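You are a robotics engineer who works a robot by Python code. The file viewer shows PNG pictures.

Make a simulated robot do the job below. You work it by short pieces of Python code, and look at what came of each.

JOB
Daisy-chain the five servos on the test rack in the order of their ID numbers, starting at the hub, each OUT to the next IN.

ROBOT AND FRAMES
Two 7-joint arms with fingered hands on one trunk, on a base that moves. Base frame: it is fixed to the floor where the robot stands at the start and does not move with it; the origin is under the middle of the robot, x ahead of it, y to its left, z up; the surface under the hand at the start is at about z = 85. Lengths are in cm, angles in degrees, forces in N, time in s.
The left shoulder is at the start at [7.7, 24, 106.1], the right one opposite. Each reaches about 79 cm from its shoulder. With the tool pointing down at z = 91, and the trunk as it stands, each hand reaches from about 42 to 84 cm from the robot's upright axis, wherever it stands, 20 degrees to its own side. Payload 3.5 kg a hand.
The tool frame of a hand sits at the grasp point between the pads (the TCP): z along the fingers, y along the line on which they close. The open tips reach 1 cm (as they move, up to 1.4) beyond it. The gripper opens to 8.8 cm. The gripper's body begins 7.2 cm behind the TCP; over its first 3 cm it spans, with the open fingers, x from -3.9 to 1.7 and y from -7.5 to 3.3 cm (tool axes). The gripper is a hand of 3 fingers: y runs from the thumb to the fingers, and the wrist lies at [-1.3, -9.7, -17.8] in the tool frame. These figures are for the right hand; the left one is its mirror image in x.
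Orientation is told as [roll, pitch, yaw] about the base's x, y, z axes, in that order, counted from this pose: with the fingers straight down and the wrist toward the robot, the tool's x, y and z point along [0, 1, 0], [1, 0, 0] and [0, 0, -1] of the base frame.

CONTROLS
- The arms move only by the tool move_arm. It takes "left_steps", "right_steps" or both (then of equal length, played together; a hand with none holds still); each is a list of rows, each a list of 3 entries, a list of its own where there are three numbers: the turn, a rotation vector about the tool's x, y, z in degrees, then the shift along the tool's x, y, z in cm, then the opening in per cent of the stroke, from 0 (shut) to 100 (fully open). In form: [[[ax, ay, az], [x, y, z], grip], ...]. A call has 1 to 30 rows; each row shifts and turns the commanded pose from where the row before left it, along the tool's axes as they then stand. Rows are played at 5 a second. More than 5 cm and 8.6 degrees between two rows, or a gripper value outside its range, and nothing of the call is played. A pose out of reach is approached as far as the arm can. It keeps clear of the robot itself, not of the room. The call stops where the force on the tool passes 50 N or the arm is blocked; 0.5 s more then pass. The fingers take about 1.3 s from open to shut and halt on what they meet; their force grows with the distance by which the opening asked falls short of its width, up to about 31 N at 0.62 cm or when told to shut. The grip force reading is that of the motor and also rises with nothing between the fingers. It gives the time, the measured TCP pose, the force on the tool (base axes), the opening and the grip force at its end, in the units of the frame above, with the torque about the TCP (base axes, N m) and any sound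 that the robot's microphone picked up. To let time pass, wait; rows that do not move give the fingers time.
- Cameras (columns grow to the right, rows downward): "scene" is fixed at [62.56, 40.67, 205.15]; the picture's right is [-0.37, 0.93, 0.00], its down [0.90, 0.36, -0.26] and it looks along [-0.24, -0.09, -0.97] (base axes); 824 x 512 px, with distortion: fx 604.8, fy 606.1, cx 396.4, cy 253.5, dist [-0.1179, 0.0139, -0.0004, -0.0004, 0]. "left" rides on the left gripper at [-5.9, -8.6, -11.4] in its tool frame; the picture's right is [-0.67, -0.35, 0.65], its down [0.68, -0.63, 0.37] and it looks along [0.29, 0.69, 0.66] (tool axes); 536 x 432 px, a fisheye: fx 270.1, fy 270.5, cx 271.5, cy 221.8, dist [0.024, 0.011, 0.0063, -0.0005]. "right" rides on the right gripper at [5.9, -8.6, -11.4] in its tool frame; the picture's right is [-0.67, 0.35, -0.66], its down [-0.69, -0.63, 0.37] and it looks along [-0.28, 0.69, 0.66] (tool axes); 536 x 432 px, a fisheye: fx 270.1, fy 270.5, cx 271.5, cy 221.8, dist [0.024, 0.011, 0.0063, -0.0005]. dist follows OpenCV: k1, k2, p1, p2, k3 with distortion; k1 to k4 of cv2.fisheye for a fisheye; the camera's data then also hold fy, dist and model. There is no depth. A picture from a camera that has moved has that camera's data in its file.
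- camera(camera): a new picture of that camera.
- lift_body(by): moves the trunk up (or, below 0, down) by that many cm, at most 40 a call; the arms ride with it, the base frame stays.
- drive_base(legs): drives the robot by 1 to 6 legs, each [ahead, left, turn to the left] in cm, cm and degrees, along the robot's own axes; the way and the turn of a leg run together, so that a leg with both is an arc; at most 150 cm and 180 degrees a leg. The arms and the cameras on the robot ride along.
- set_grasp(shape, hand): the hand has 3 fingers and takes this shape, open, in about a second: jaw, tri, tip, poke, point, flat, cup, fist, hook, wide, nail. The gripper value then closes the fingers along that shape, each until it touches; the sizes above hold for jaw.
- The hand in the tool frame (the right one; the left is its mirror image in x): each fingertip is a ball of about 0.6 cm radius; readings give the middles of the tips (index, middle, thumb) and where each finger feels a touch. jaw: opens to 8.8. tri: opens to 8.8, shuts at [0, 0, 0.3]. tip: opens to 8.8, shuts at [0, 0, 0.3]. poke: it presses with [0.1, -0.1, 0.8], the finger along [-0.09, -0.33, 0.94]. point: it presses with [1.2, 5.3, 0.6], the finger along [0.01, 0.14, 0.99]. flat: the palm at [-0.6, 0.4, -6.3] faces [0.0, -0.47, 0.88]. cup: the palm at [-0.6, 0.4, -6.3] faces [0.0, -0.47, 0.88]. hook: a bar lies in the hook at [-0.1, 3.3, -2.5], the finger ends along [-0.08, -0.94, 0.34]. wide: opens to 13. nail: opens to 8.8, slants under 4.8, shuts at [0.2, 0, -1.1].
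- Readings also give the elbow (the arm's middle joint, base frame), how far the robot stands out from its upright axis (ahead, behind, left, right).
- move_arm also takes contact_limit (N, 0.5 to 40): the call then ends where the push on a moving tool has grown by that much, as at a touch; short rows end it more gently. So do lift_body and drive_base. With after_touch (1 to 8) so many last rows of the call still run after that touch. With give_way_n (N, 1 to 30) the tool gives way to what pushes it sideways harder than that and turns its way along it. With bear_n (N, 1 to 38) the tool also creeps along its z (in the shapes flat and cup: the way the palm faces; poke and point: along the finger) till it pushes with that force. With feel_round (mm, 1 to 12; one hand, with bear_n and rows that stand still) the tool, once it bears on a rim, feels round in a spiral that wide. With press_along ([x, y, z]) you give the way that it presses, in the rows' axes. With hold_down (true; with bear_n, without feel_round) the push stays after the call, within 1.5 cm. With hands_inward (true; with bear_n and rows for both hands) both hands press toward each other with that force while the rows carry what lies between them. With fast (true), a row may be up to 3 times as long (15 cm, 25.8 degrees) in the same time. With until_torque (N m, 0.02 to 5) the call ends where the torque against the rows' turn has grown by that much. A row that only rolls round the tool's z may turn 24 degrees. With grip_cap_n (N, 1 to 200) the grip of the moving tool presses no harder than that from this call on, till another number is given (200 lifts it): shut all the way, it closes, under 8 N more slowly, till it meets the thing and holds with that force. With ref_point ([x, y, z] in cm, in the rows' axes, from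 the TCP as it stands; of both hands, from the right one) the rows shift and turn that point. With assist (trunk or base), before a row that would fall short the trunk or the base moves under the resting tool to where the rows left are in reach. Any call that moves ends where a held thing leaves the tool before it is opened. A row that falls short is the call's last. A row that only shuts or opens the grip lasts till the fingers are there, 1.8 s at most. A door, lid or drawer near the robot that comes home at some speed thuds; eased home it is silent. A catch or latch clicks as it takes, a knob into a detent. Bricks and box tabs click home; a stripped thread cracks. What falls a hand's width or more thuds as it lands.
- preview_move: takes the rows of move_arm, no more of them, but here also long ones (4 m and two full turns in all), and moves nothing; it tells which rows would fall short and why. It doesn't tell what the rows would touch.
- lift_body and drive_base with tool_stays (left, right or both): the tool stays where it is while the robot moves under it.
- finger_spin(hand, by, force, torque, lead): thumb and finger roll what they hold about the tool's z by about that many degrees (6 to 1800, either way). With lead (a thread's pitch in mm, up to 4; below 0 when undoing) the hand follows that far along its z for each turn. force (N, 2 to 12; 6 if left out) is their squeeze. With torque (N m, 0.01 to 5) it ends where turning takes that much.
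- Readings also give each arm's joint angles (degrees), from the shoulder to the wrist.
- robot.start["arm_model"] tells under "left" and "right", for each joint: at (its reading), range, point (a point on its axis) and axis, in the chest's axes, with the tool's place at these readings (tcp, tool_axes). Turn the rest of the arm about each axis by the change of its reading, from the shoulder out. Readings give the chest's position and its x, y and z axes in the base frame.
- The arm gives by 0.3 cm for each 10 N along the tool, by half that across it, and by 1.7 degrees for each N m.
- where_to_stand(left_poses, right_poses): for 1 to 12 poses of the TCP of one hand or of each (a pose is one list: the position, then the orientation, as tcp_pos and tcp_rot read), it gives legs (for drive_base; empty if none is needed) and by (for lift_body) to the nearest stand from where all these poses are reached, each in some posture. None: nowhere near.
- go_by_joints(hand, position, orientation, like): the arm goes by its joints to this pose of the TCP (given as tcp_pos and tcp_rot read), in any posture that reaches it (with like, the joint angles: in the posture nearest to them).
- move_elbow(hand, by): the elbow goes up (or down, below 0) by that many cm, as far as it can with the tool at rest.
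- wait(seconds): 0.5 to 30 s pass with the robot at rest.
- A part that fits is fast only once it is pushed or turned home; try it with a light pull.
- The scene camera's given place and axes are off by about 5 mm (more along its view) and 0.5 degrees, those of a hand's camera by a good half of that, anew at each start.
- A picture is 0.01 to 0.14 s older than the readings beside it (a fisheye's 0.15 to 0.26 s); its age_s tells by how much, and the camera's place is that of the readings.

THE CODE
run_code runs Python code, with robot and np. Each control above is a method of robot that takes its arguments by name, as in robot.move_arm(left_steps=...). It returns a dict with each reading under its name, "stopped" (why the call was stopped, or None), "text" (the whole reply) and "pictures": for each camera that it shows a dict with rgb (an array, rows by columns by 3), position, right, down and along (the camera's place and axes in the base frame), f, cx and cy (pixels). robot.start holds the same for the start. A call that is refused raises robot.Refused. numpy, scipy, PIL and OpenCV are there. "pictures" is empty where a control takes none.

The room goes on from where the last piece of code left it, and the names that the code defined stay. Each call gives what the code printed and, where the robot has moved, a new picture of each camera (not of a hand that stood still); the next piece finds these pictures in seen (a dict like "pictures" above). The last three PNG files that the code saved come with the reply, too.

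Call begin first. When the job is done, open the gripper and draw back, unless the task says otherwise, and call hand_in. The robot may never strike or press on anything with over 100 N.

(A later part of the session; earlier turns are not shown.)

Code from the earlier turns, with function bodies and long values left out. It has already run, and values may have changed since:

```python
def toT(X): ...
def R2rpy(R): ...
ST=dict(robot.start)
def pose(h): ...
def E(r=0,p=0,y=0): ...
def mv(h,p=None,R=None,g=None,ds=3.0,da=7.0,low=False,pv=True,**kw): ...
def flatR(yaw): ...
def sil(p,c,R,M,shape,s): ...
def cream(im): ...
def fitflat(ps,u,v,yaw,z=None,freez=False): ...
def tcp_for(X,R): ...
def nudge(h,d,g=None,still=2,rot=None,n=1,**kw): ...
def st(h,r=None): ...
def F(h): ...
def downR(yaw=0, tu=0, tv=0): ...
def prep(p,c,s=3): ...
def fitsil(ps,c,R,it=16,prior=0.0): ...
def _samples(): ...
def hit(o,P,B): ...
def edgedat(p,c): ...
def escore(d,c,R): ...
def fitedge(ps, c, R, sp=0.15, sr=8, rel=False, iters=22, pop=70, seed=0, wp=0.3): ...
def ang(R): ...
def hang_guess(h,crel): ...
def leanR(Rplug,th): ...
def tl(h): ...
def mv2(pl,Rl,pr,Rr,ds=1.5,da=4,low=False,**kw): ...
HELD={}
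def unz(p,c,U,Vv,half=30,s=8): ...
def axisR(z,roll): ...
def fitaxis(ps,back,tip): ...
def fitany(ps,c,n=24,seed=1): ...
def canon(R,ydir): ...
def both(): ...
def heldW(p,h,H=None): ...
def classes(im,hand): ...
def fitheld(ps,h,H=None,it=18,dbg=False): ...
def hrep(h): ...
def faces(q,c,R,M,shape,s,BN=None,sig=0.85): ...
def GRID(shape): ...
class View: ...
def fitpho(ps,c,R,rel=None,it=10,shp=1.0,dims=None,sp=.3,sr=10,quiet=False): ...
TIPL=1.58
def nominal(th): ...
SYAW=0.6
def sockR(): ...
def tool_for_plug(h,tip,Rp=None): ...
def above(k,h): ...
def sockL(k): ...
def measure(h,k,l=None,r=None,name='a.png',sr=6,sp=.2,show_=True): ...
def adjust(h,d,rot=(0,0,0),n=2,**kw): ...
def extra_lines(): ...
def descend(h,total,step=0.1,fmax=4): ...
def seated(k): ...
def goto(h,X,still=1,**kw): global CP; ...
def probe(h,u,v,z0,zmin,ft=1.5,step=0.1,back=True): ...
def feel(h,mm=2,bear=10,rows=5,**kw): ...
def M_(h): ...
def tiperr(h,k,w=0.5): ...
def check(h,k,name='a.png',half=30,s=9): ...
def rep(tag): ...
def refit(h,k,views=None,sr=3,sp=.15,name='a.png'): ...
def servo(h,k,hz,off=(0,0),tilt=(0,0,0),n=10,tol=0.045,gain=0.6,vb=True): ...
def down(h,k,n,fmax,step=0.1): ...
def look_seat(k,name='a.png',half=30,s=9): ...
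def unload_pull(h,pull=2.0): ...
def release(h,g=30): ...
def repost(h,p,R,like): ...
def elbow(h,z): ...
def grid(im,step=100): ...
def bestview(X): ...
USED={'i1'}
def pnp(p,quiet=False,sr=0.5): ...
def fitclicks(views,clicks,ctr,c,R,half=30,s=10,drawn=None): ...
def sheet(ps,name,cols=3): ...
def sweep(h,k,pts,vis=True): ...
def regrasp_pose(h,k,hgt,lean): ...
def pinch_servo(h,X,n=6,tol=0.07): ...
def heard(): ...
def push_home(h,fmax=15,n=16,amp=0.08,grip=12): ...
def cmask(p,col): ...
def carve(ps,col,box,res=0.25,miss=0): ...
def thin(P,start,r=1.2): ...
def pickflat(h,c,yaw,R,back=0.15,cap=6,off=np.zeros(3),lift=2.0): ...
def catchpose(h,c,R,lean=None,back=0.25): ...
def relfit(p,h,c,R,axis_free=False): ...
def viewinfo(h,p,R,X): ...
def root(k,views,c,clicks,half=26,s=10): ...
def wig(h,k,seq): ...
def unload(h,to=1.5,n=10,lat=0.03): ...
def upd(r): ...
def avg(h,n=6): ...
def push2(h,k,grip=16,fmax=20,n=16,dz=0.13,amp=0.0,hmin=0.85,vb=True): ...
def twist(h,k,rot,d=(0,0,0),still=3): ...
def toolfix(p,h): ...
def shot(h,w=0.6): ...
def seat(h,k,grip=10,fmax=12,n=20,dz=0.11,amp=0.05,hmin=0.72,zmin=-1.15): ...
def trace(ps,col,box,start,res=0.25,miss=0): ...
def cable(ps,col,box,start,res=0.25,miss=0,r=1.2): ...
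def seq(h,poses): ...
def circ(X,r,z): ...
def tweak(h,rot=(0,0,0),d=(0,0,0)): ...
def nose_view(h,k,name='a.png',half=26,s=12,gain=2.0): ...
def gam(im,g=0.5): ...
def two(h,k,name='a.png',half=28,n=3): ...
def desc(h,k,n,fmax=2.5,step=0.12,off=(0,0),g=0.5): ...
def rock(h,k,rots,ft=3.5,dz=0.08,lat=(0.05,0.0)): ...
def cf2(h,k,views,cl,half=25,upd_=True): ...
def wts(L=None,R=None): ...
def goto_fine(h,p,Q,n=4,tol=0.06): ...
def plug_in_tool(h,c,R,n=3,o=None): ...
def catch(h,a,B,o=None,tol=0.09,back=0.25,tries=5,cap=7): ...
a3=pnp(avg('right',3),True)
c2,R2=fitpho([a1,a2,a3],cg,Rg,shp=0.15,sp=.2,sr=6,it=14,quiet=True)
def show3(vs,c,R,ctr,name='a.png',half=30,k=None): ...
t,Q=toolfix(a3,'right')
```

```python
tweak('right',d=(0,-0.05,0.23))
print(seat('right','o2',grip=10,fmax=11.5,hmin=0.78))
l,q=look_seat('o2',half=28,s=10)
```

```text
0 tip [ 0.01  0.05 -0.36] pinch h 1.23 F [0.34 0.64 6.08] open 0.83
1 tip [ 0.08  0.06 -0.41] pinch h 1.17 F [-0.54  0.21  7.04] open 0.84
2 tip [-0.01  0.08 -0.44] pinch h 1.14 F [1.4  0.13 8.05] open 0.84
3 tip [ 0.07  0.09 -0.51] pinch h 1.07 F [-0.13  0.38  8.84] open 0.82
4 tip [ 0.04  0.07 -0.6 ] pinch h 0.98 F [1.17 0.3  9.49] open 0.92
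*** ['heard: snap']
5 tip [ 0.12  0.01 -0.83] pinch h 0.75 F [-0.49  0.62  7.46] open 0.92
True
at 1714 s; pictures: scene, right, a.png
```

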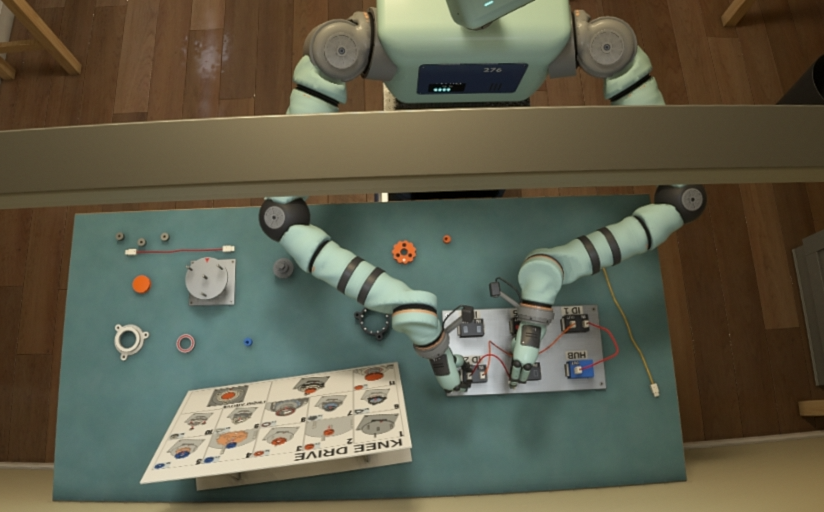

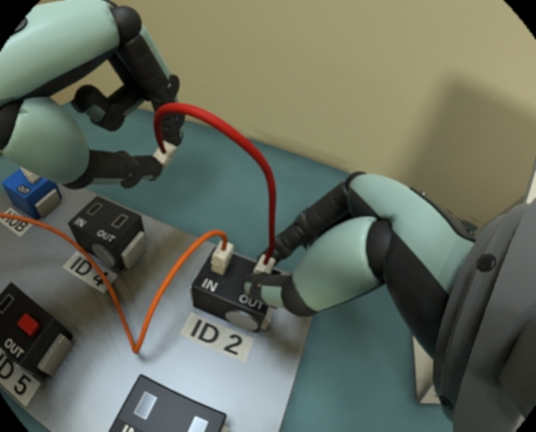

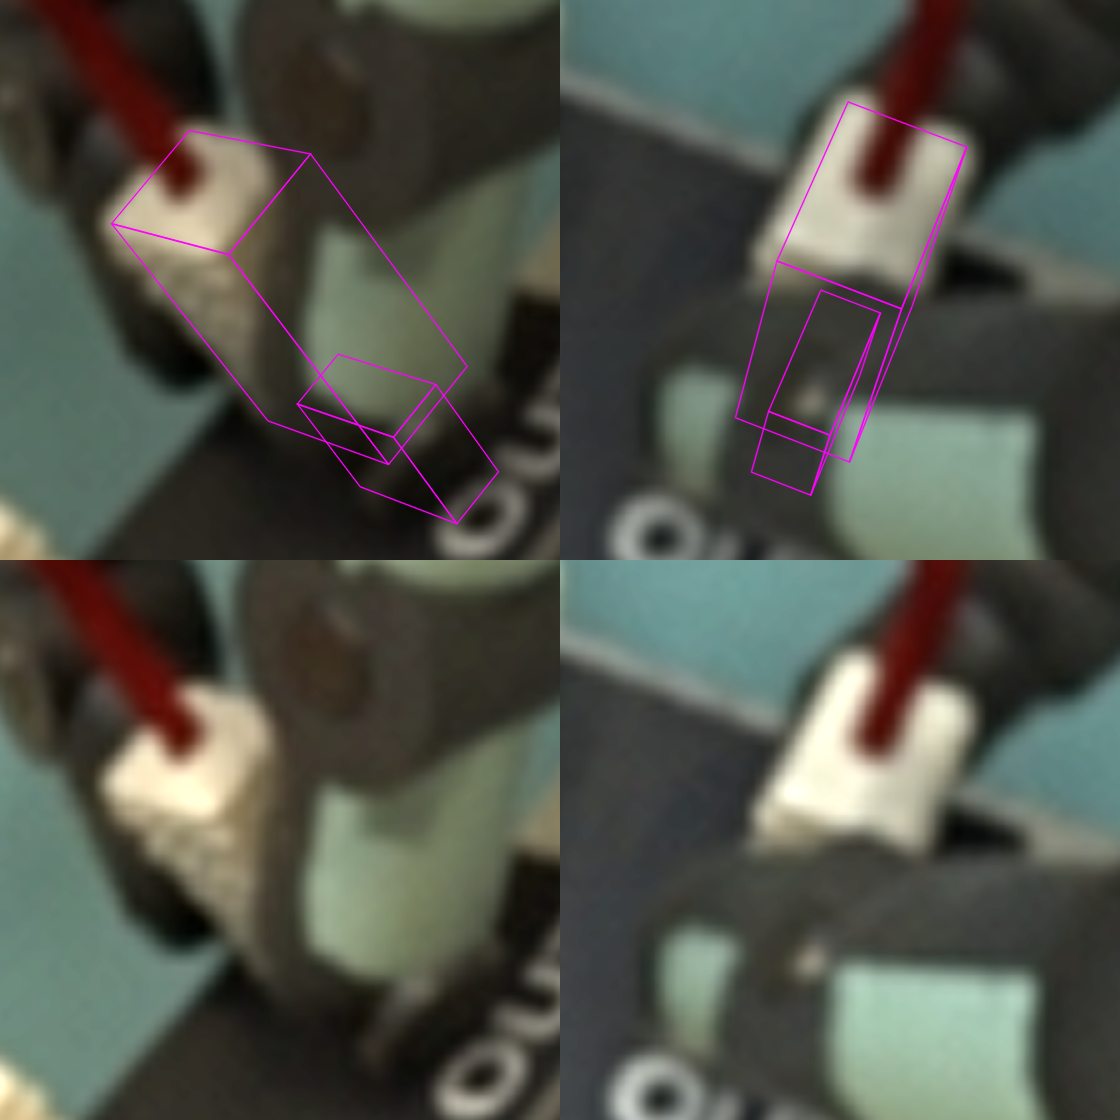

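```python
def repress(h,k,hgt=1.25,up=0.05,fmax=11,grip=9,n=12):
    unload(h,to=4)
    nudge(h,[0,0,0],g=22,still=4)
    pinch_servo(h,above(k,hgt))
    nudge(h,[0,0,0],g=0,still=5,grip_cap_n=6); print(F(h),ST[h+'_opening'])
    q=pnp(shot(h,0.5),True); t,Q=toolfix(q,h); c,R=above(k,0.84+up),sockR(); HELD[h]=(Q.T@(c-t),Q.T@R)
    return seat(h,k,grip=grip,fmax=fmax,n=n,dz=0.13)
repress('right','o2')
l,q=look_seat('o2',half=28,s=10)
```

```text
[-0.77  0.43  5.11]; [-0.57  0.06  3.06]; 
pinch err [-0.04  0.02 -0.38]
pinch err [ 0.    0.04 -0.2 ]
pinch err [-0.08 -0.01 -0.  ]
pinch err [ 0.05 -0.   -0.07]
[-0.49  0.06 -0.01] 0.98
0 tip [-0.04  0.   -0.77] pinch h 1.1 F [ 0.7  -0.45  1.01] open 0.94
1 tip [ 0.04 -0.01 -0.82] pinch h 1.05 F [-0.54  0.05  3.36] open 0.94
2 tip [-0.07 -0.   -0.85] pinch h 1.01 F [1.7  0.09 3.64] open 0.95
3 tip [ 0.02  0.   -0.87] pinch h 0.99 F [-0.77 -0.37  5.21] open 0.89
4 tip [-0.04  0.03 -0.94] pinch h 0.93 F [0.79 0.01 6.87] open 0.88
5 tip [ 0.02  0.02 -0.99] pinch h 0.87 F [-1.3  -0.88  8.58] open 0.94
6 tip [-0.06  0.01 -1.06] pinch h 0.8 F [ 0.85 -0.37 10.48] open 0.99
7 tip [-0.01 -0.   -1.14] pinch h 0.73 F [-1.72 -0.39 12.54] open 1.03
at 1733 s; pictures: scene, a.png
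```

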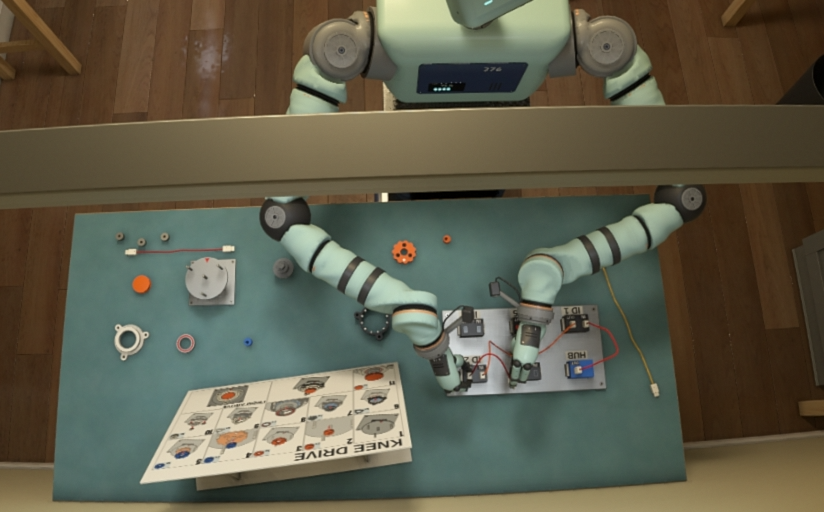

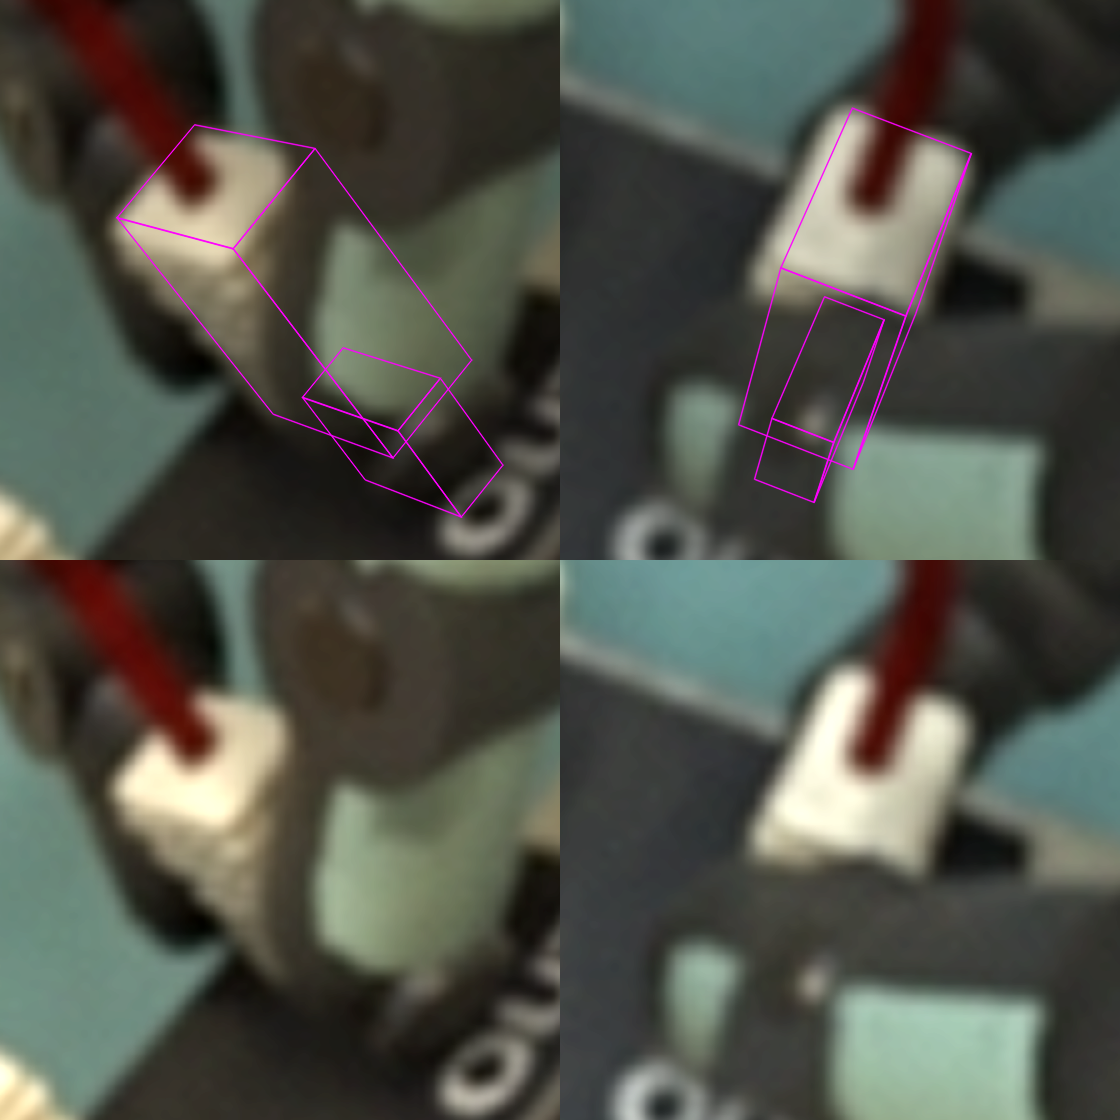

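```python
USED.add('o2')
def letgo(h,side=None):
    side=(-1 if h=='right' else 1) if side is None else side
    unload(h,to=4); nudge(h,[0,0,0],g=30,still=4); print(F(h),ST[h+'_opening'])
    t,Q=pose(h); mv(h,t+[0,1.5*side,1.5],ds=1,low=True); mv(h,t+[0,3.5*side,4],ds=2,low=True)
letgo('right')
l,q=look_seat('o2',half=28,s=10)
mv('right',[63,19.5,97],E(15,-20,15))
p_,Q_=tool_for_plug('left',above('i3',2.5)); print(p_,R2rpy(Q_))
mv('left',[64,33,97],E(-20,-20,-3),ds=1.5,da=5)
mv('left',p_+[0,0.5,2],Q_,ds=1.5,da=5)
print(ST['left_joint angles'],ST['right_joint angles'],toT(ST['left_elbow']),toT(ST['right_elbow'])); st('left')
```

```text
[-0.65 -0.13  9.02]; [-0.93 -0.1   6.68]; [-0.1  -0.92  4.28]; [-0.47 -0.51  2.69]; 
[-0.06 -0.07  0.71] 2.69
[58.91 28.88 93.15] [-34.64  -6.42   2.15]
[68.0, 51.5, -63.0, 116.0, 49.9, -64.7, 119.1] [65.2, 54.7, -56.0, 112.6, 50.1, -60.0, 85.1] [ 37.06  67.07 107.9 ] [ 36.05 -15.72 107.92]
[58.99 29.14 95.14] [-34.7  -6.6   1.8] F [-0.56  0.46  0.2 ] open 0.75 g 6.8 tips [-0.21  0.77  0.24 -0.01 -1.09  0.22] ['left_touch: [[-0.21, 0.42, 0.28], -, [-0.15, -0.76, 0.34]]']
at 1746 s; pictures: scene, right, left, a.png
```

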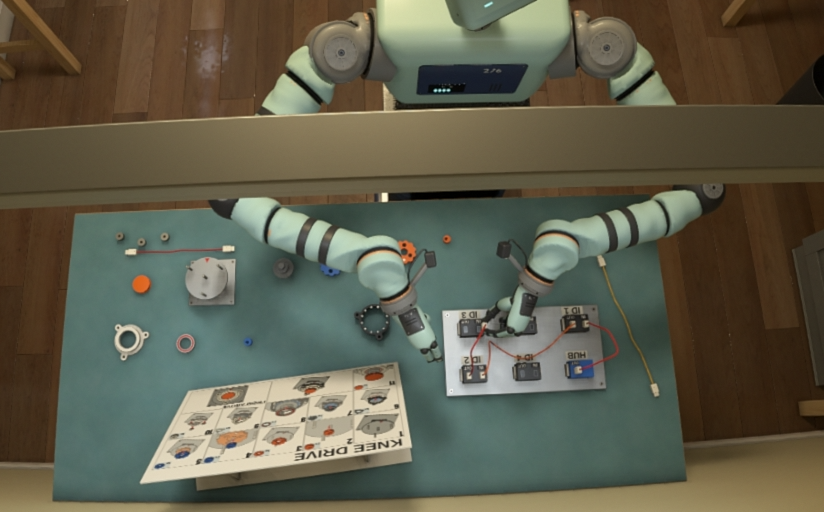

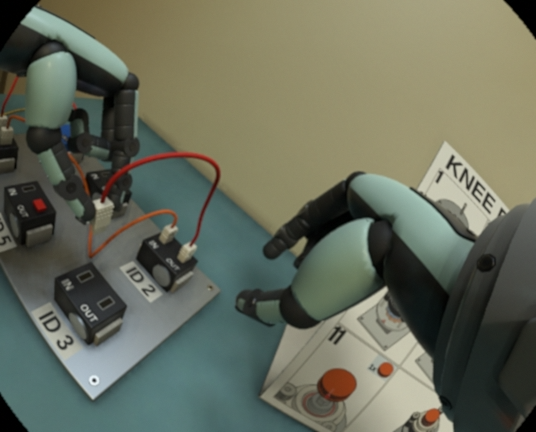

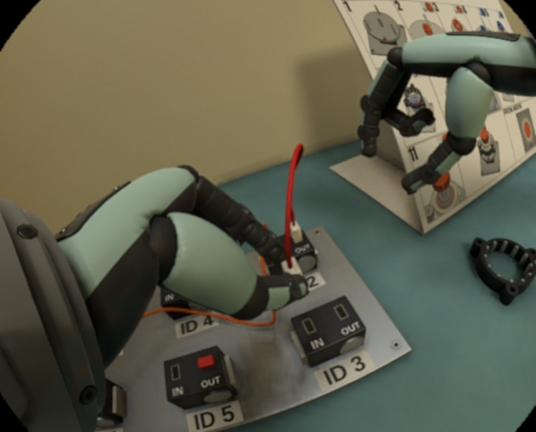

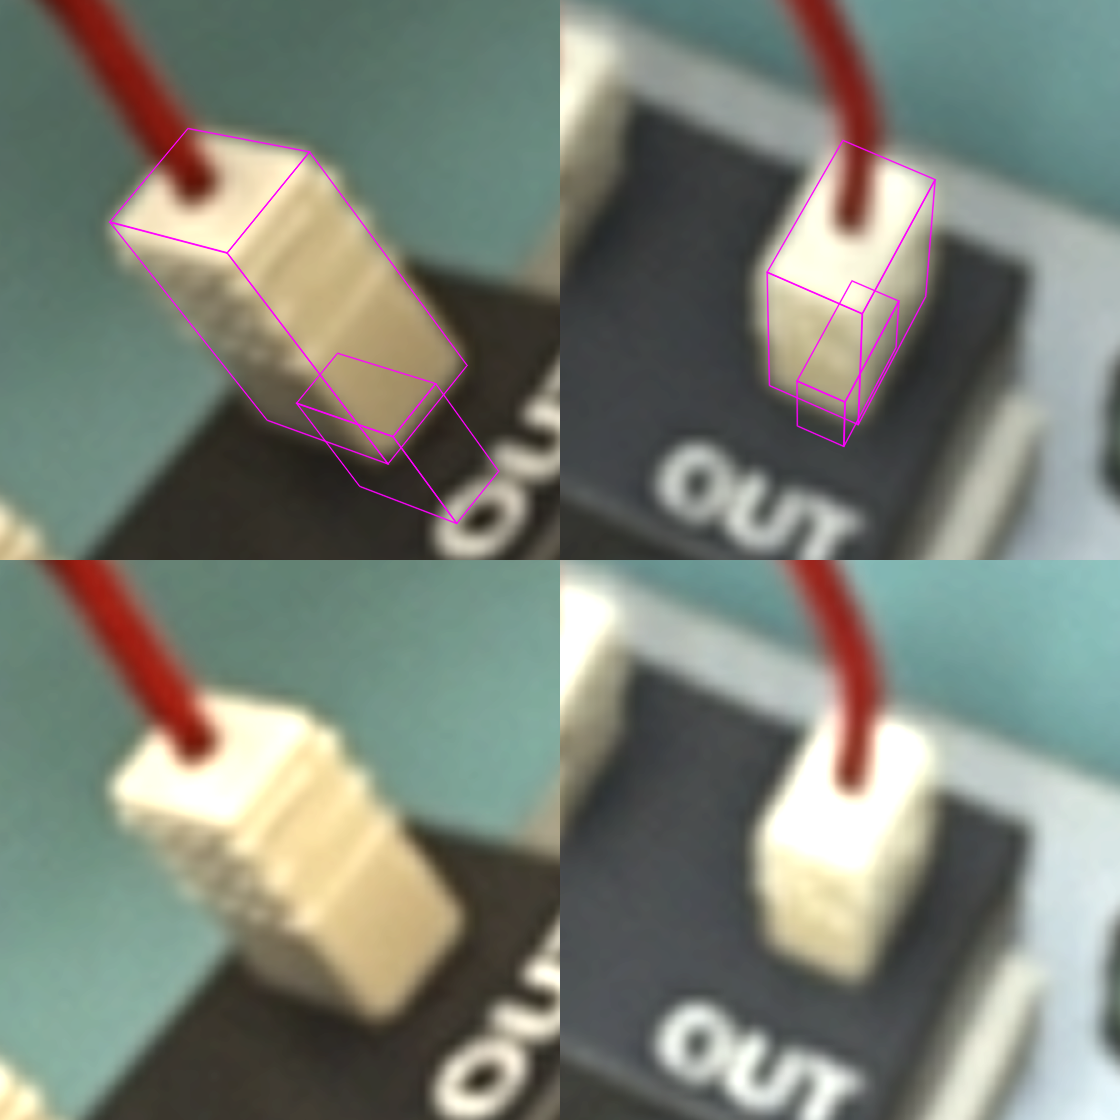

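```python
p_,Q_=tool_for_plug('left',above('i3',2.0))
mv('left',p_,Q_,ds=1,low=True)
mv('right',[61,20,95.5],E(0,-38,45),ds=2,da=6)
print(ST['right_joint angles'],toT(ST['right_elbow']))
upd(robot.wait(seconds=0.8))
a1=pnp(avg('right',3),True)
mv('right',[60,21,94.5],E(0,-40,12),ds=1.5,da=6)
print(ST['right_joint angles'],toT(ST['right_elbow']))
upd(robot.wait(seconds=0.8))
a2=pnp(avg('right',3),True)
a3=pnp(avg('left',3),True)
t,Q=toolfix(a3,'left'); cg,Rg=t+Q@HELD['left'][0],Q@HELD['left'][1]
print(cg+TIPL*Rg[:,2]-above('i3',0),ang(Rg))
c2,R2=fitpho([a1,a2,a3],cg,Rg,shp=0.15,sp=.2,sr=6,it=14,quiet=True)
print(c2,ang(R2)-[0,0,SYAW], c2+TIPL*R2[:,2]-above('i3',0))
show3([a1,a2,a3],c2,R2,cg)
```

```text
[55.3, 58.4, -56.5, 113.2, 24.9, -25.6, 60.6] [ 32.96 -18.09 105.4 ]
[39.8, 32.0, -44.6, 121.2, 7.1, -79.9, 82.0] [30.51 -9.15 93.09]
[0.01 0.15 2.07] [-0.17  0.01  0.8 ]
[58.78 28.52 92.2 ] [-10.54  -5.42  -1.94] [ 0.25 -0.2   2.05]
at 1754 s; pictures: scene, right, left, a.png
```

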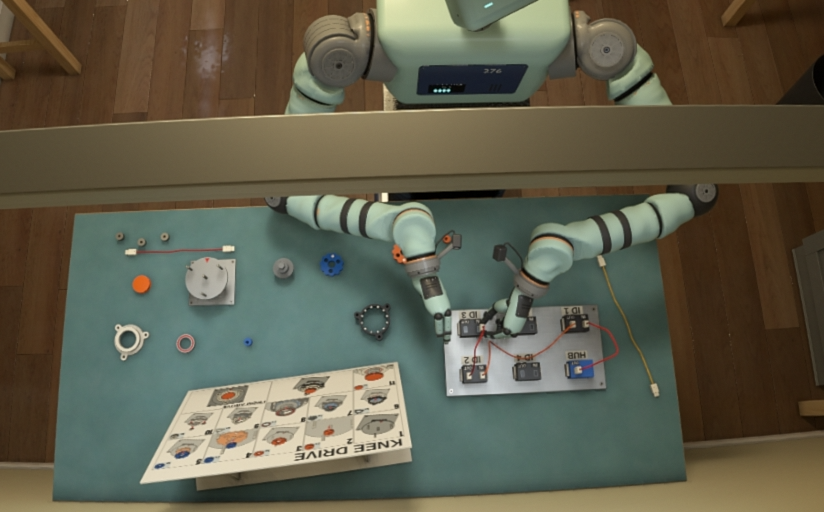

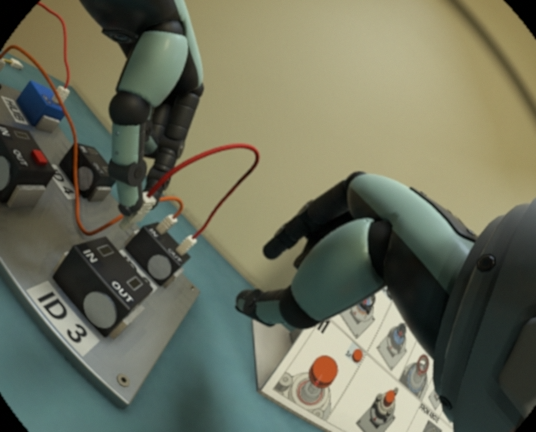

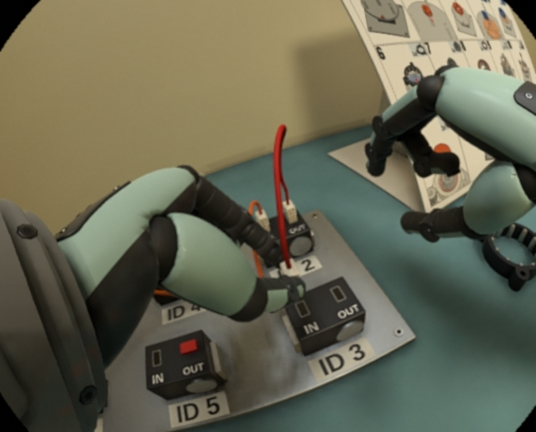

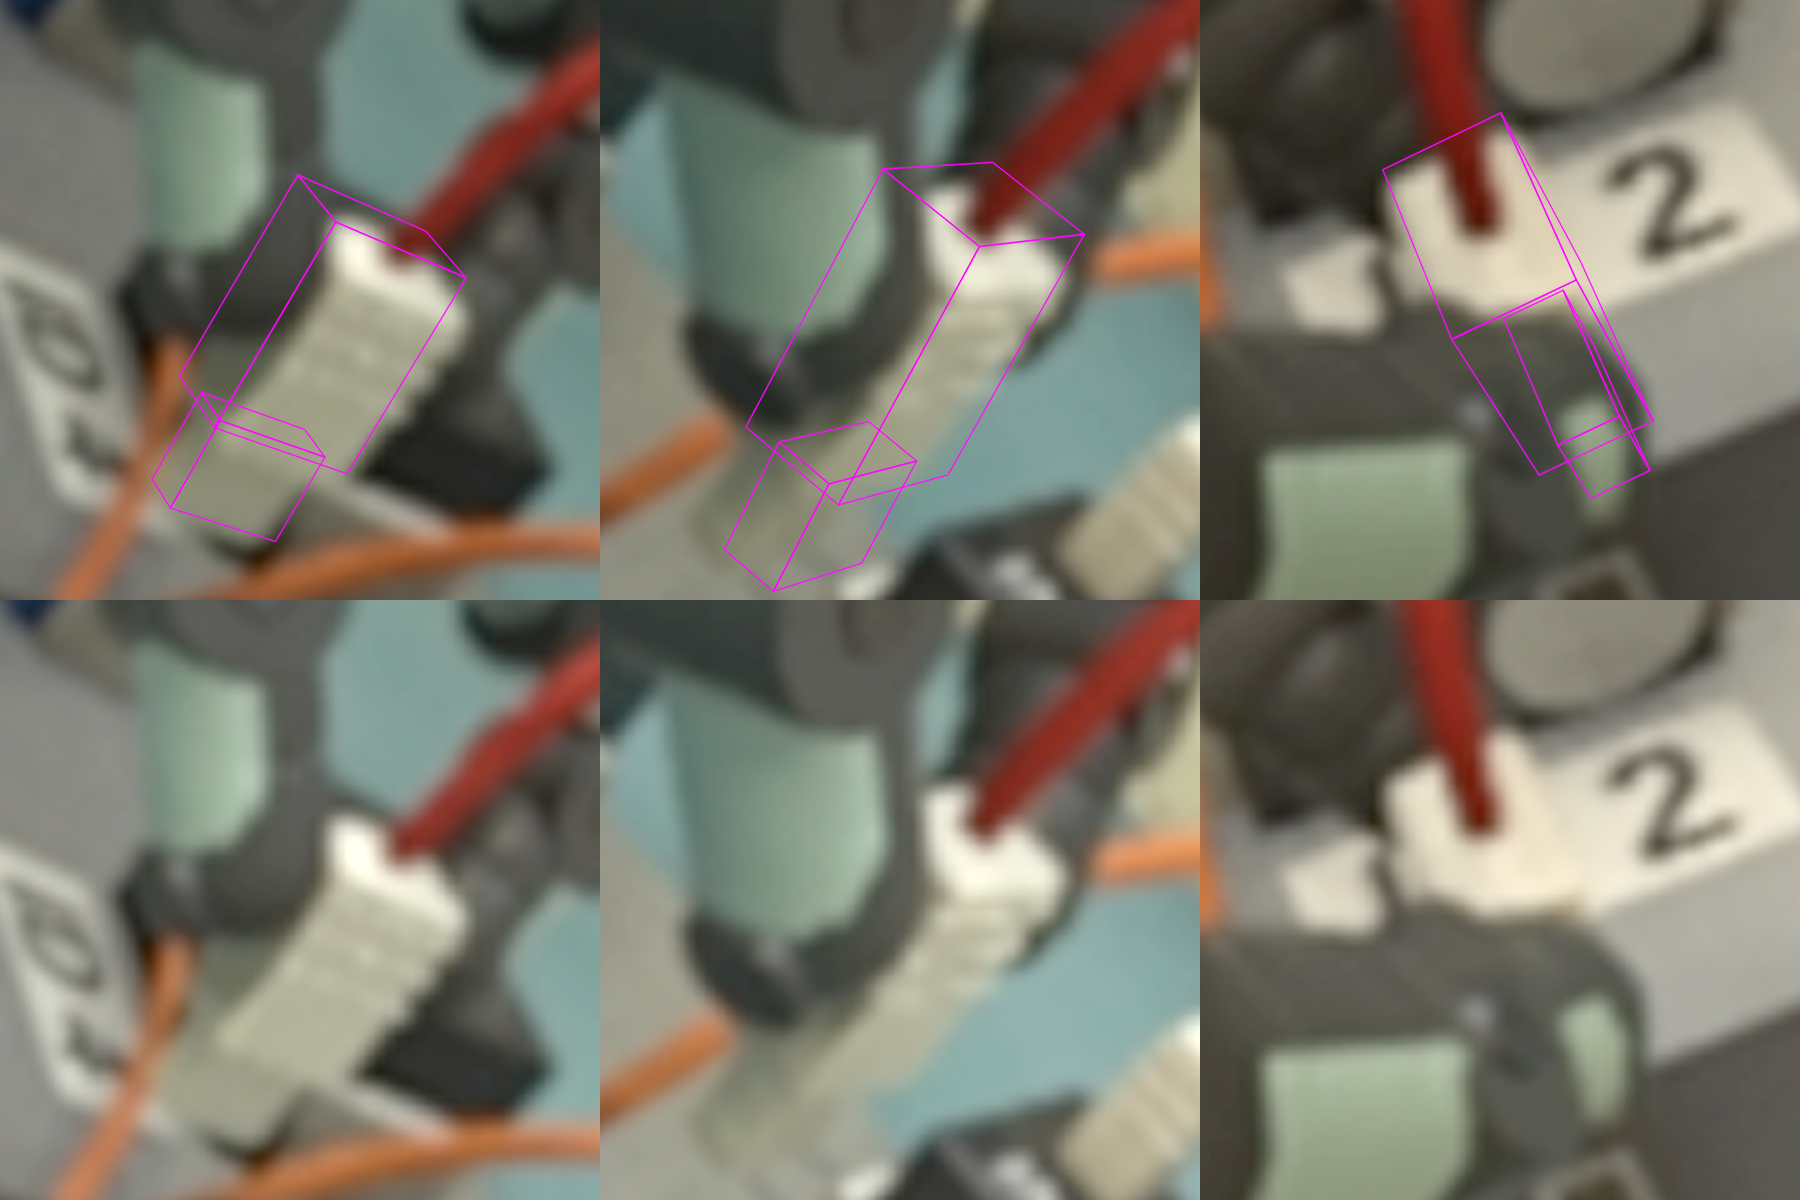

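```python
elbow('right',106)
cl=[{'E':(400,255),'C':(335,268),'D':(467,318),'c':(218,440),'d':(345,483),'nd':(258,552)},
    {'E':(985,230),'C':(958,290),'D':(1067,278),'c':(800,490),'nb':(695,530)},
    {'E':(1480,225),'A':(1388,182),'D':(1512,132),'C':(1578,300)}]
c1,R1=fitclicks([a1,a2,a3],cl,cg,cg,Rg,half=30,s=10)
print(c1,ang(R1)-[0,0,SYAW], c1+TIPL*R1[:,2]-above('i3',0))
show3([a1,a2,a3],c1,R1,cg)
```

```text
right elbow [ 37.73 -12.4  105.4 ] [65.9, 47.5, -74.6, 122.0, 14.6, -89.3, 117.9] None
click res [-2.   0.4 -0.9 -0.6 -0.6 -0.4 -1.5  0.7 -0.7  0.7  1.  -0.6 -0.6  0.4  0.3 -0.2  0.8 -0.6 -0.1  2.  -0.6 -0.2  0.1 -0.1 -0.  -2.1 -0.2 -1.3 -0.
 -1. ]
[58.97 28.6  91.99] [-1.7  -7.68 -3.87] [0.5  0.11 1.82]
at 1755 s; pictures: scene, a.png
```

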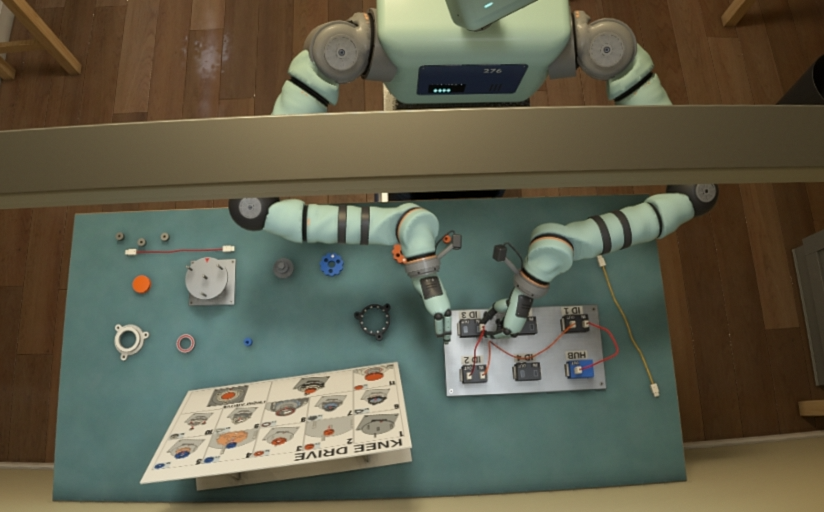

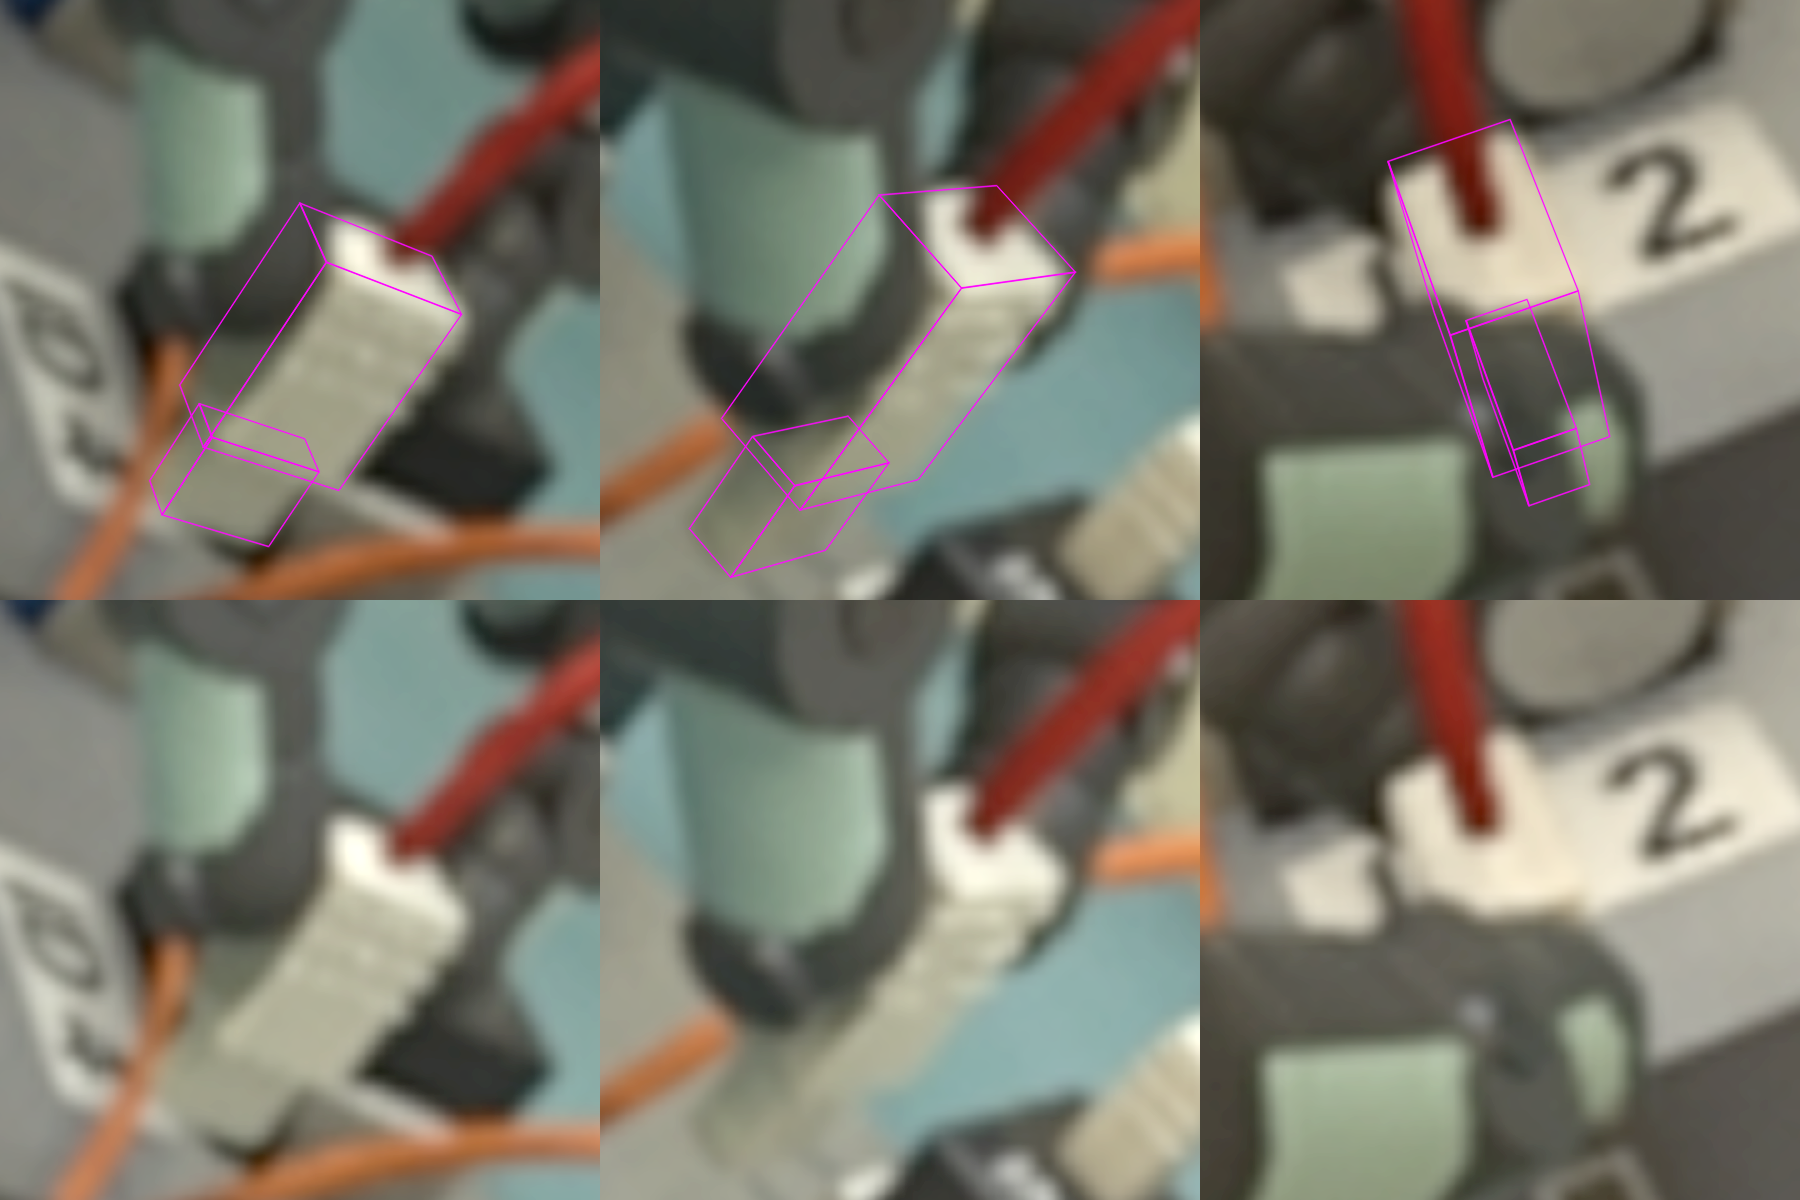

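```python
t,Q=toolfix(a3,'left'); HELD['left']=(Q.T@(c1-t),Q.T@R1); tweak('left',rot=(0,0,1.5)); hrep('left')
mv('right',[60,21,95],E(0,-36,20),ds=1.5,da=6)
servo('left','i3',1.0,gain=.8,tol=0.1)
servo('left','i3',0.3,gain=.8,tol=0.05)
print(toT(ST['left_elbow']),toT(ST['right_elbow']))
r,q=two('left','i3',half=30)
```

```text
left c [ 0.05 -0.05  0.85] nose [0.54 0.02 0.84] wide [-0.07  1.    0.02] tip [ 0.9  -0.01  2.17] tool rpy for plug down [-32.57   1.13   4.15]
err [0.51 0.11 1.8 ] ang [-1.76 -7.65 -2.47] F [0.48 0.34 0.6 ]
err [0.06 0.05 1.17] ang [0.01 0.13 0.01] F [ 0.23  0.77 -0.5 ]
err [ 0.02 -0.01  1.02] ang [-0.03  0.12 -0.03] F [ 0.04  0.09 -0.9 ]
err [ 0.02 -0.01  1.03] ang [-0.03  0.1  -0.02] F [ 0.29 -0.34  0.8 ]
err [ 0.04 -0.01  0.35] ang [-0.    0.11 -0.02] F [-0.51  0.33  0.5 ]
[ 37.98  65.32 106.92] [ 37.47 -14.33 109.32]
tip [ 0.05 -0.01  0.35] [ 0.01  0.11 -0.01] F [-0.61 -0.39 -0.2 ]
at 1762 s; pictures: scene, right, left, a.png
```

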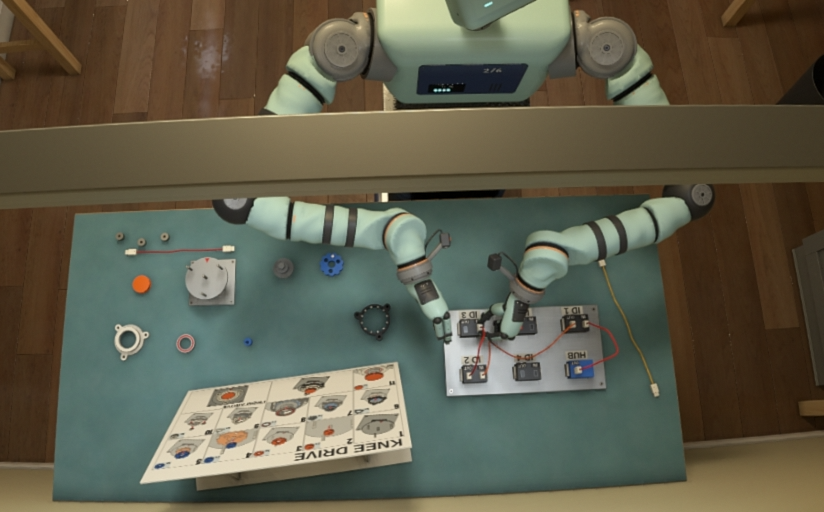

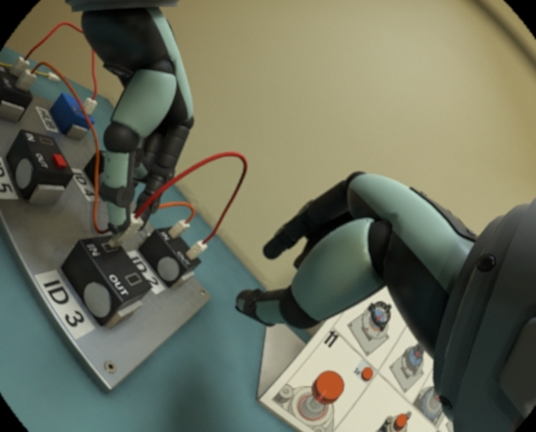

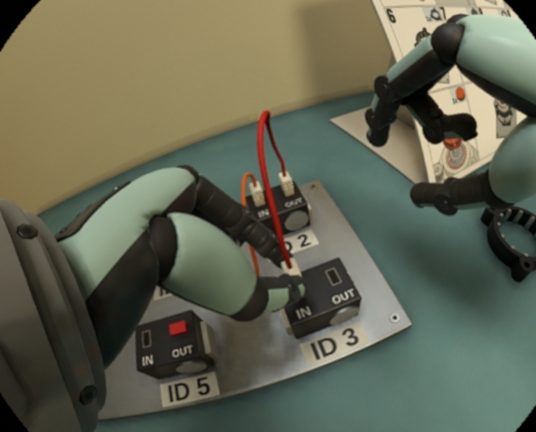

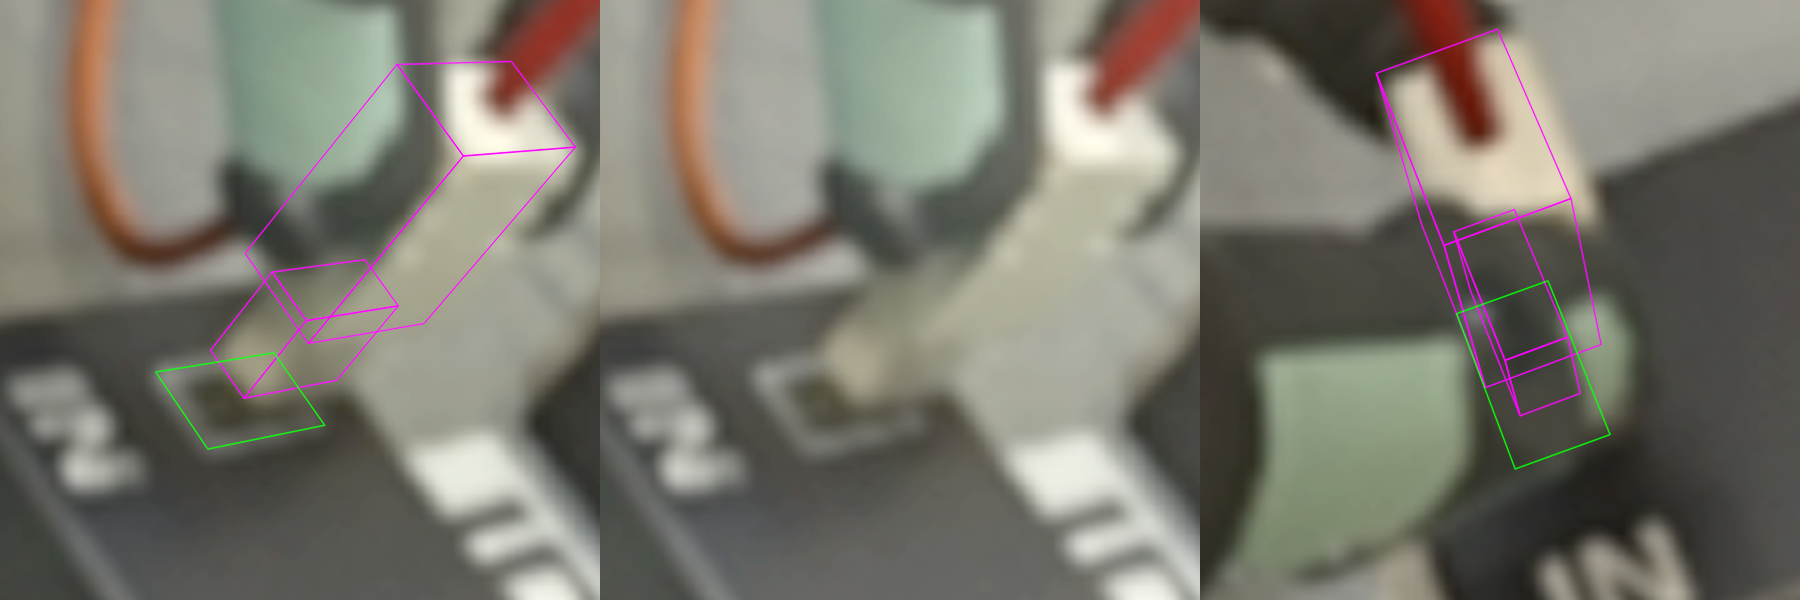

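```python
tweak('left',d=(0.02,-0.05,0))
servo('left','i3',0.2,gain=.8,tol=0.04)
desc('left','i3',8,fmax=2.8)
r,q=two('left','i3',half=30)
```

```text
err [ 0.07 -0.06  0.35] ang [ 0.01  0.11 -0.01] F [-0.45 -0.02 -0.3 ]
err [-0.02 -0.06  0.2 ] ang [ 0.02  0.07 -0.01] F [ 1.12  0.06 -0.5 ]
err [-0.01  0.04  0.24] ang [0.04 0.07 0.01] F [ 0.65  0.48 -0.3 ]
err [0.   0.04 0.18] ang [0.01 0.11 0.  ] F [-0.12 -0.27 -0.2 ]
tip [ 0.03 -0.04  0.05] F [-0.17 -0.2  -0.26]
tip [ 0.03 -0.03 -0.01] F [ 0.23  0.11 -0.2 ]
tip [-0.05 -0.03 -0.07] F [-0.22  0.01  0.13]
tip [-0.06 -0.   -0.15] F [-0.23  0.49  2.38]
tip [-0.01  0.06 -0.2 ] F [-0.81  1.03  3.15]
tip [-0.    0.06 -0.2 ] [-0.06  0.11 -0.04] F [-0.87  1.25  3.3 ]
at 1773 s; pictures: scene, left, a.png
```

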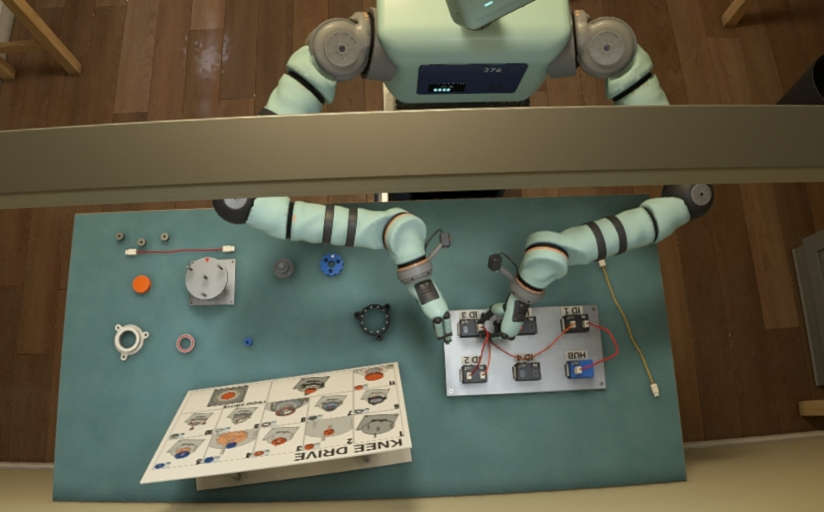

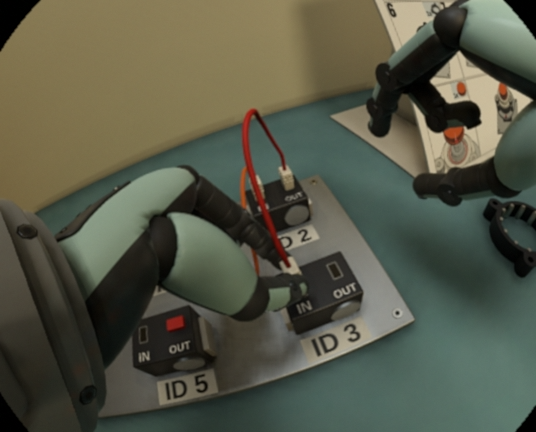

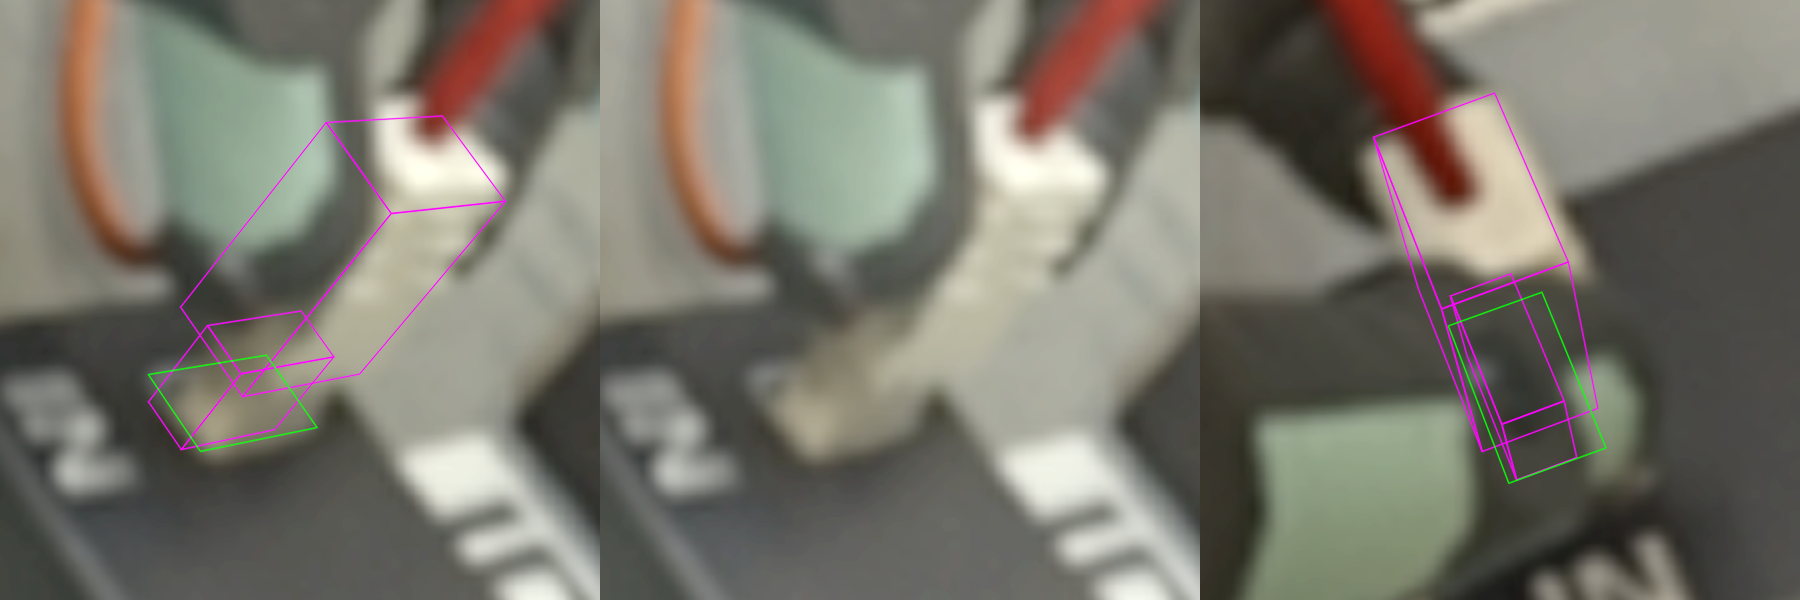

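```python
nudge('left',[0,0.05,0.6],still=3,n=2)
r,q=two('left','i3',half=25)
```

```text
tip [0.11 0.08 0.22] [-0.01  0.14 -0.01] F [ 0.05 -0.13  0.9 ]
at 1775 s; pictures: scene, left, a.png
```

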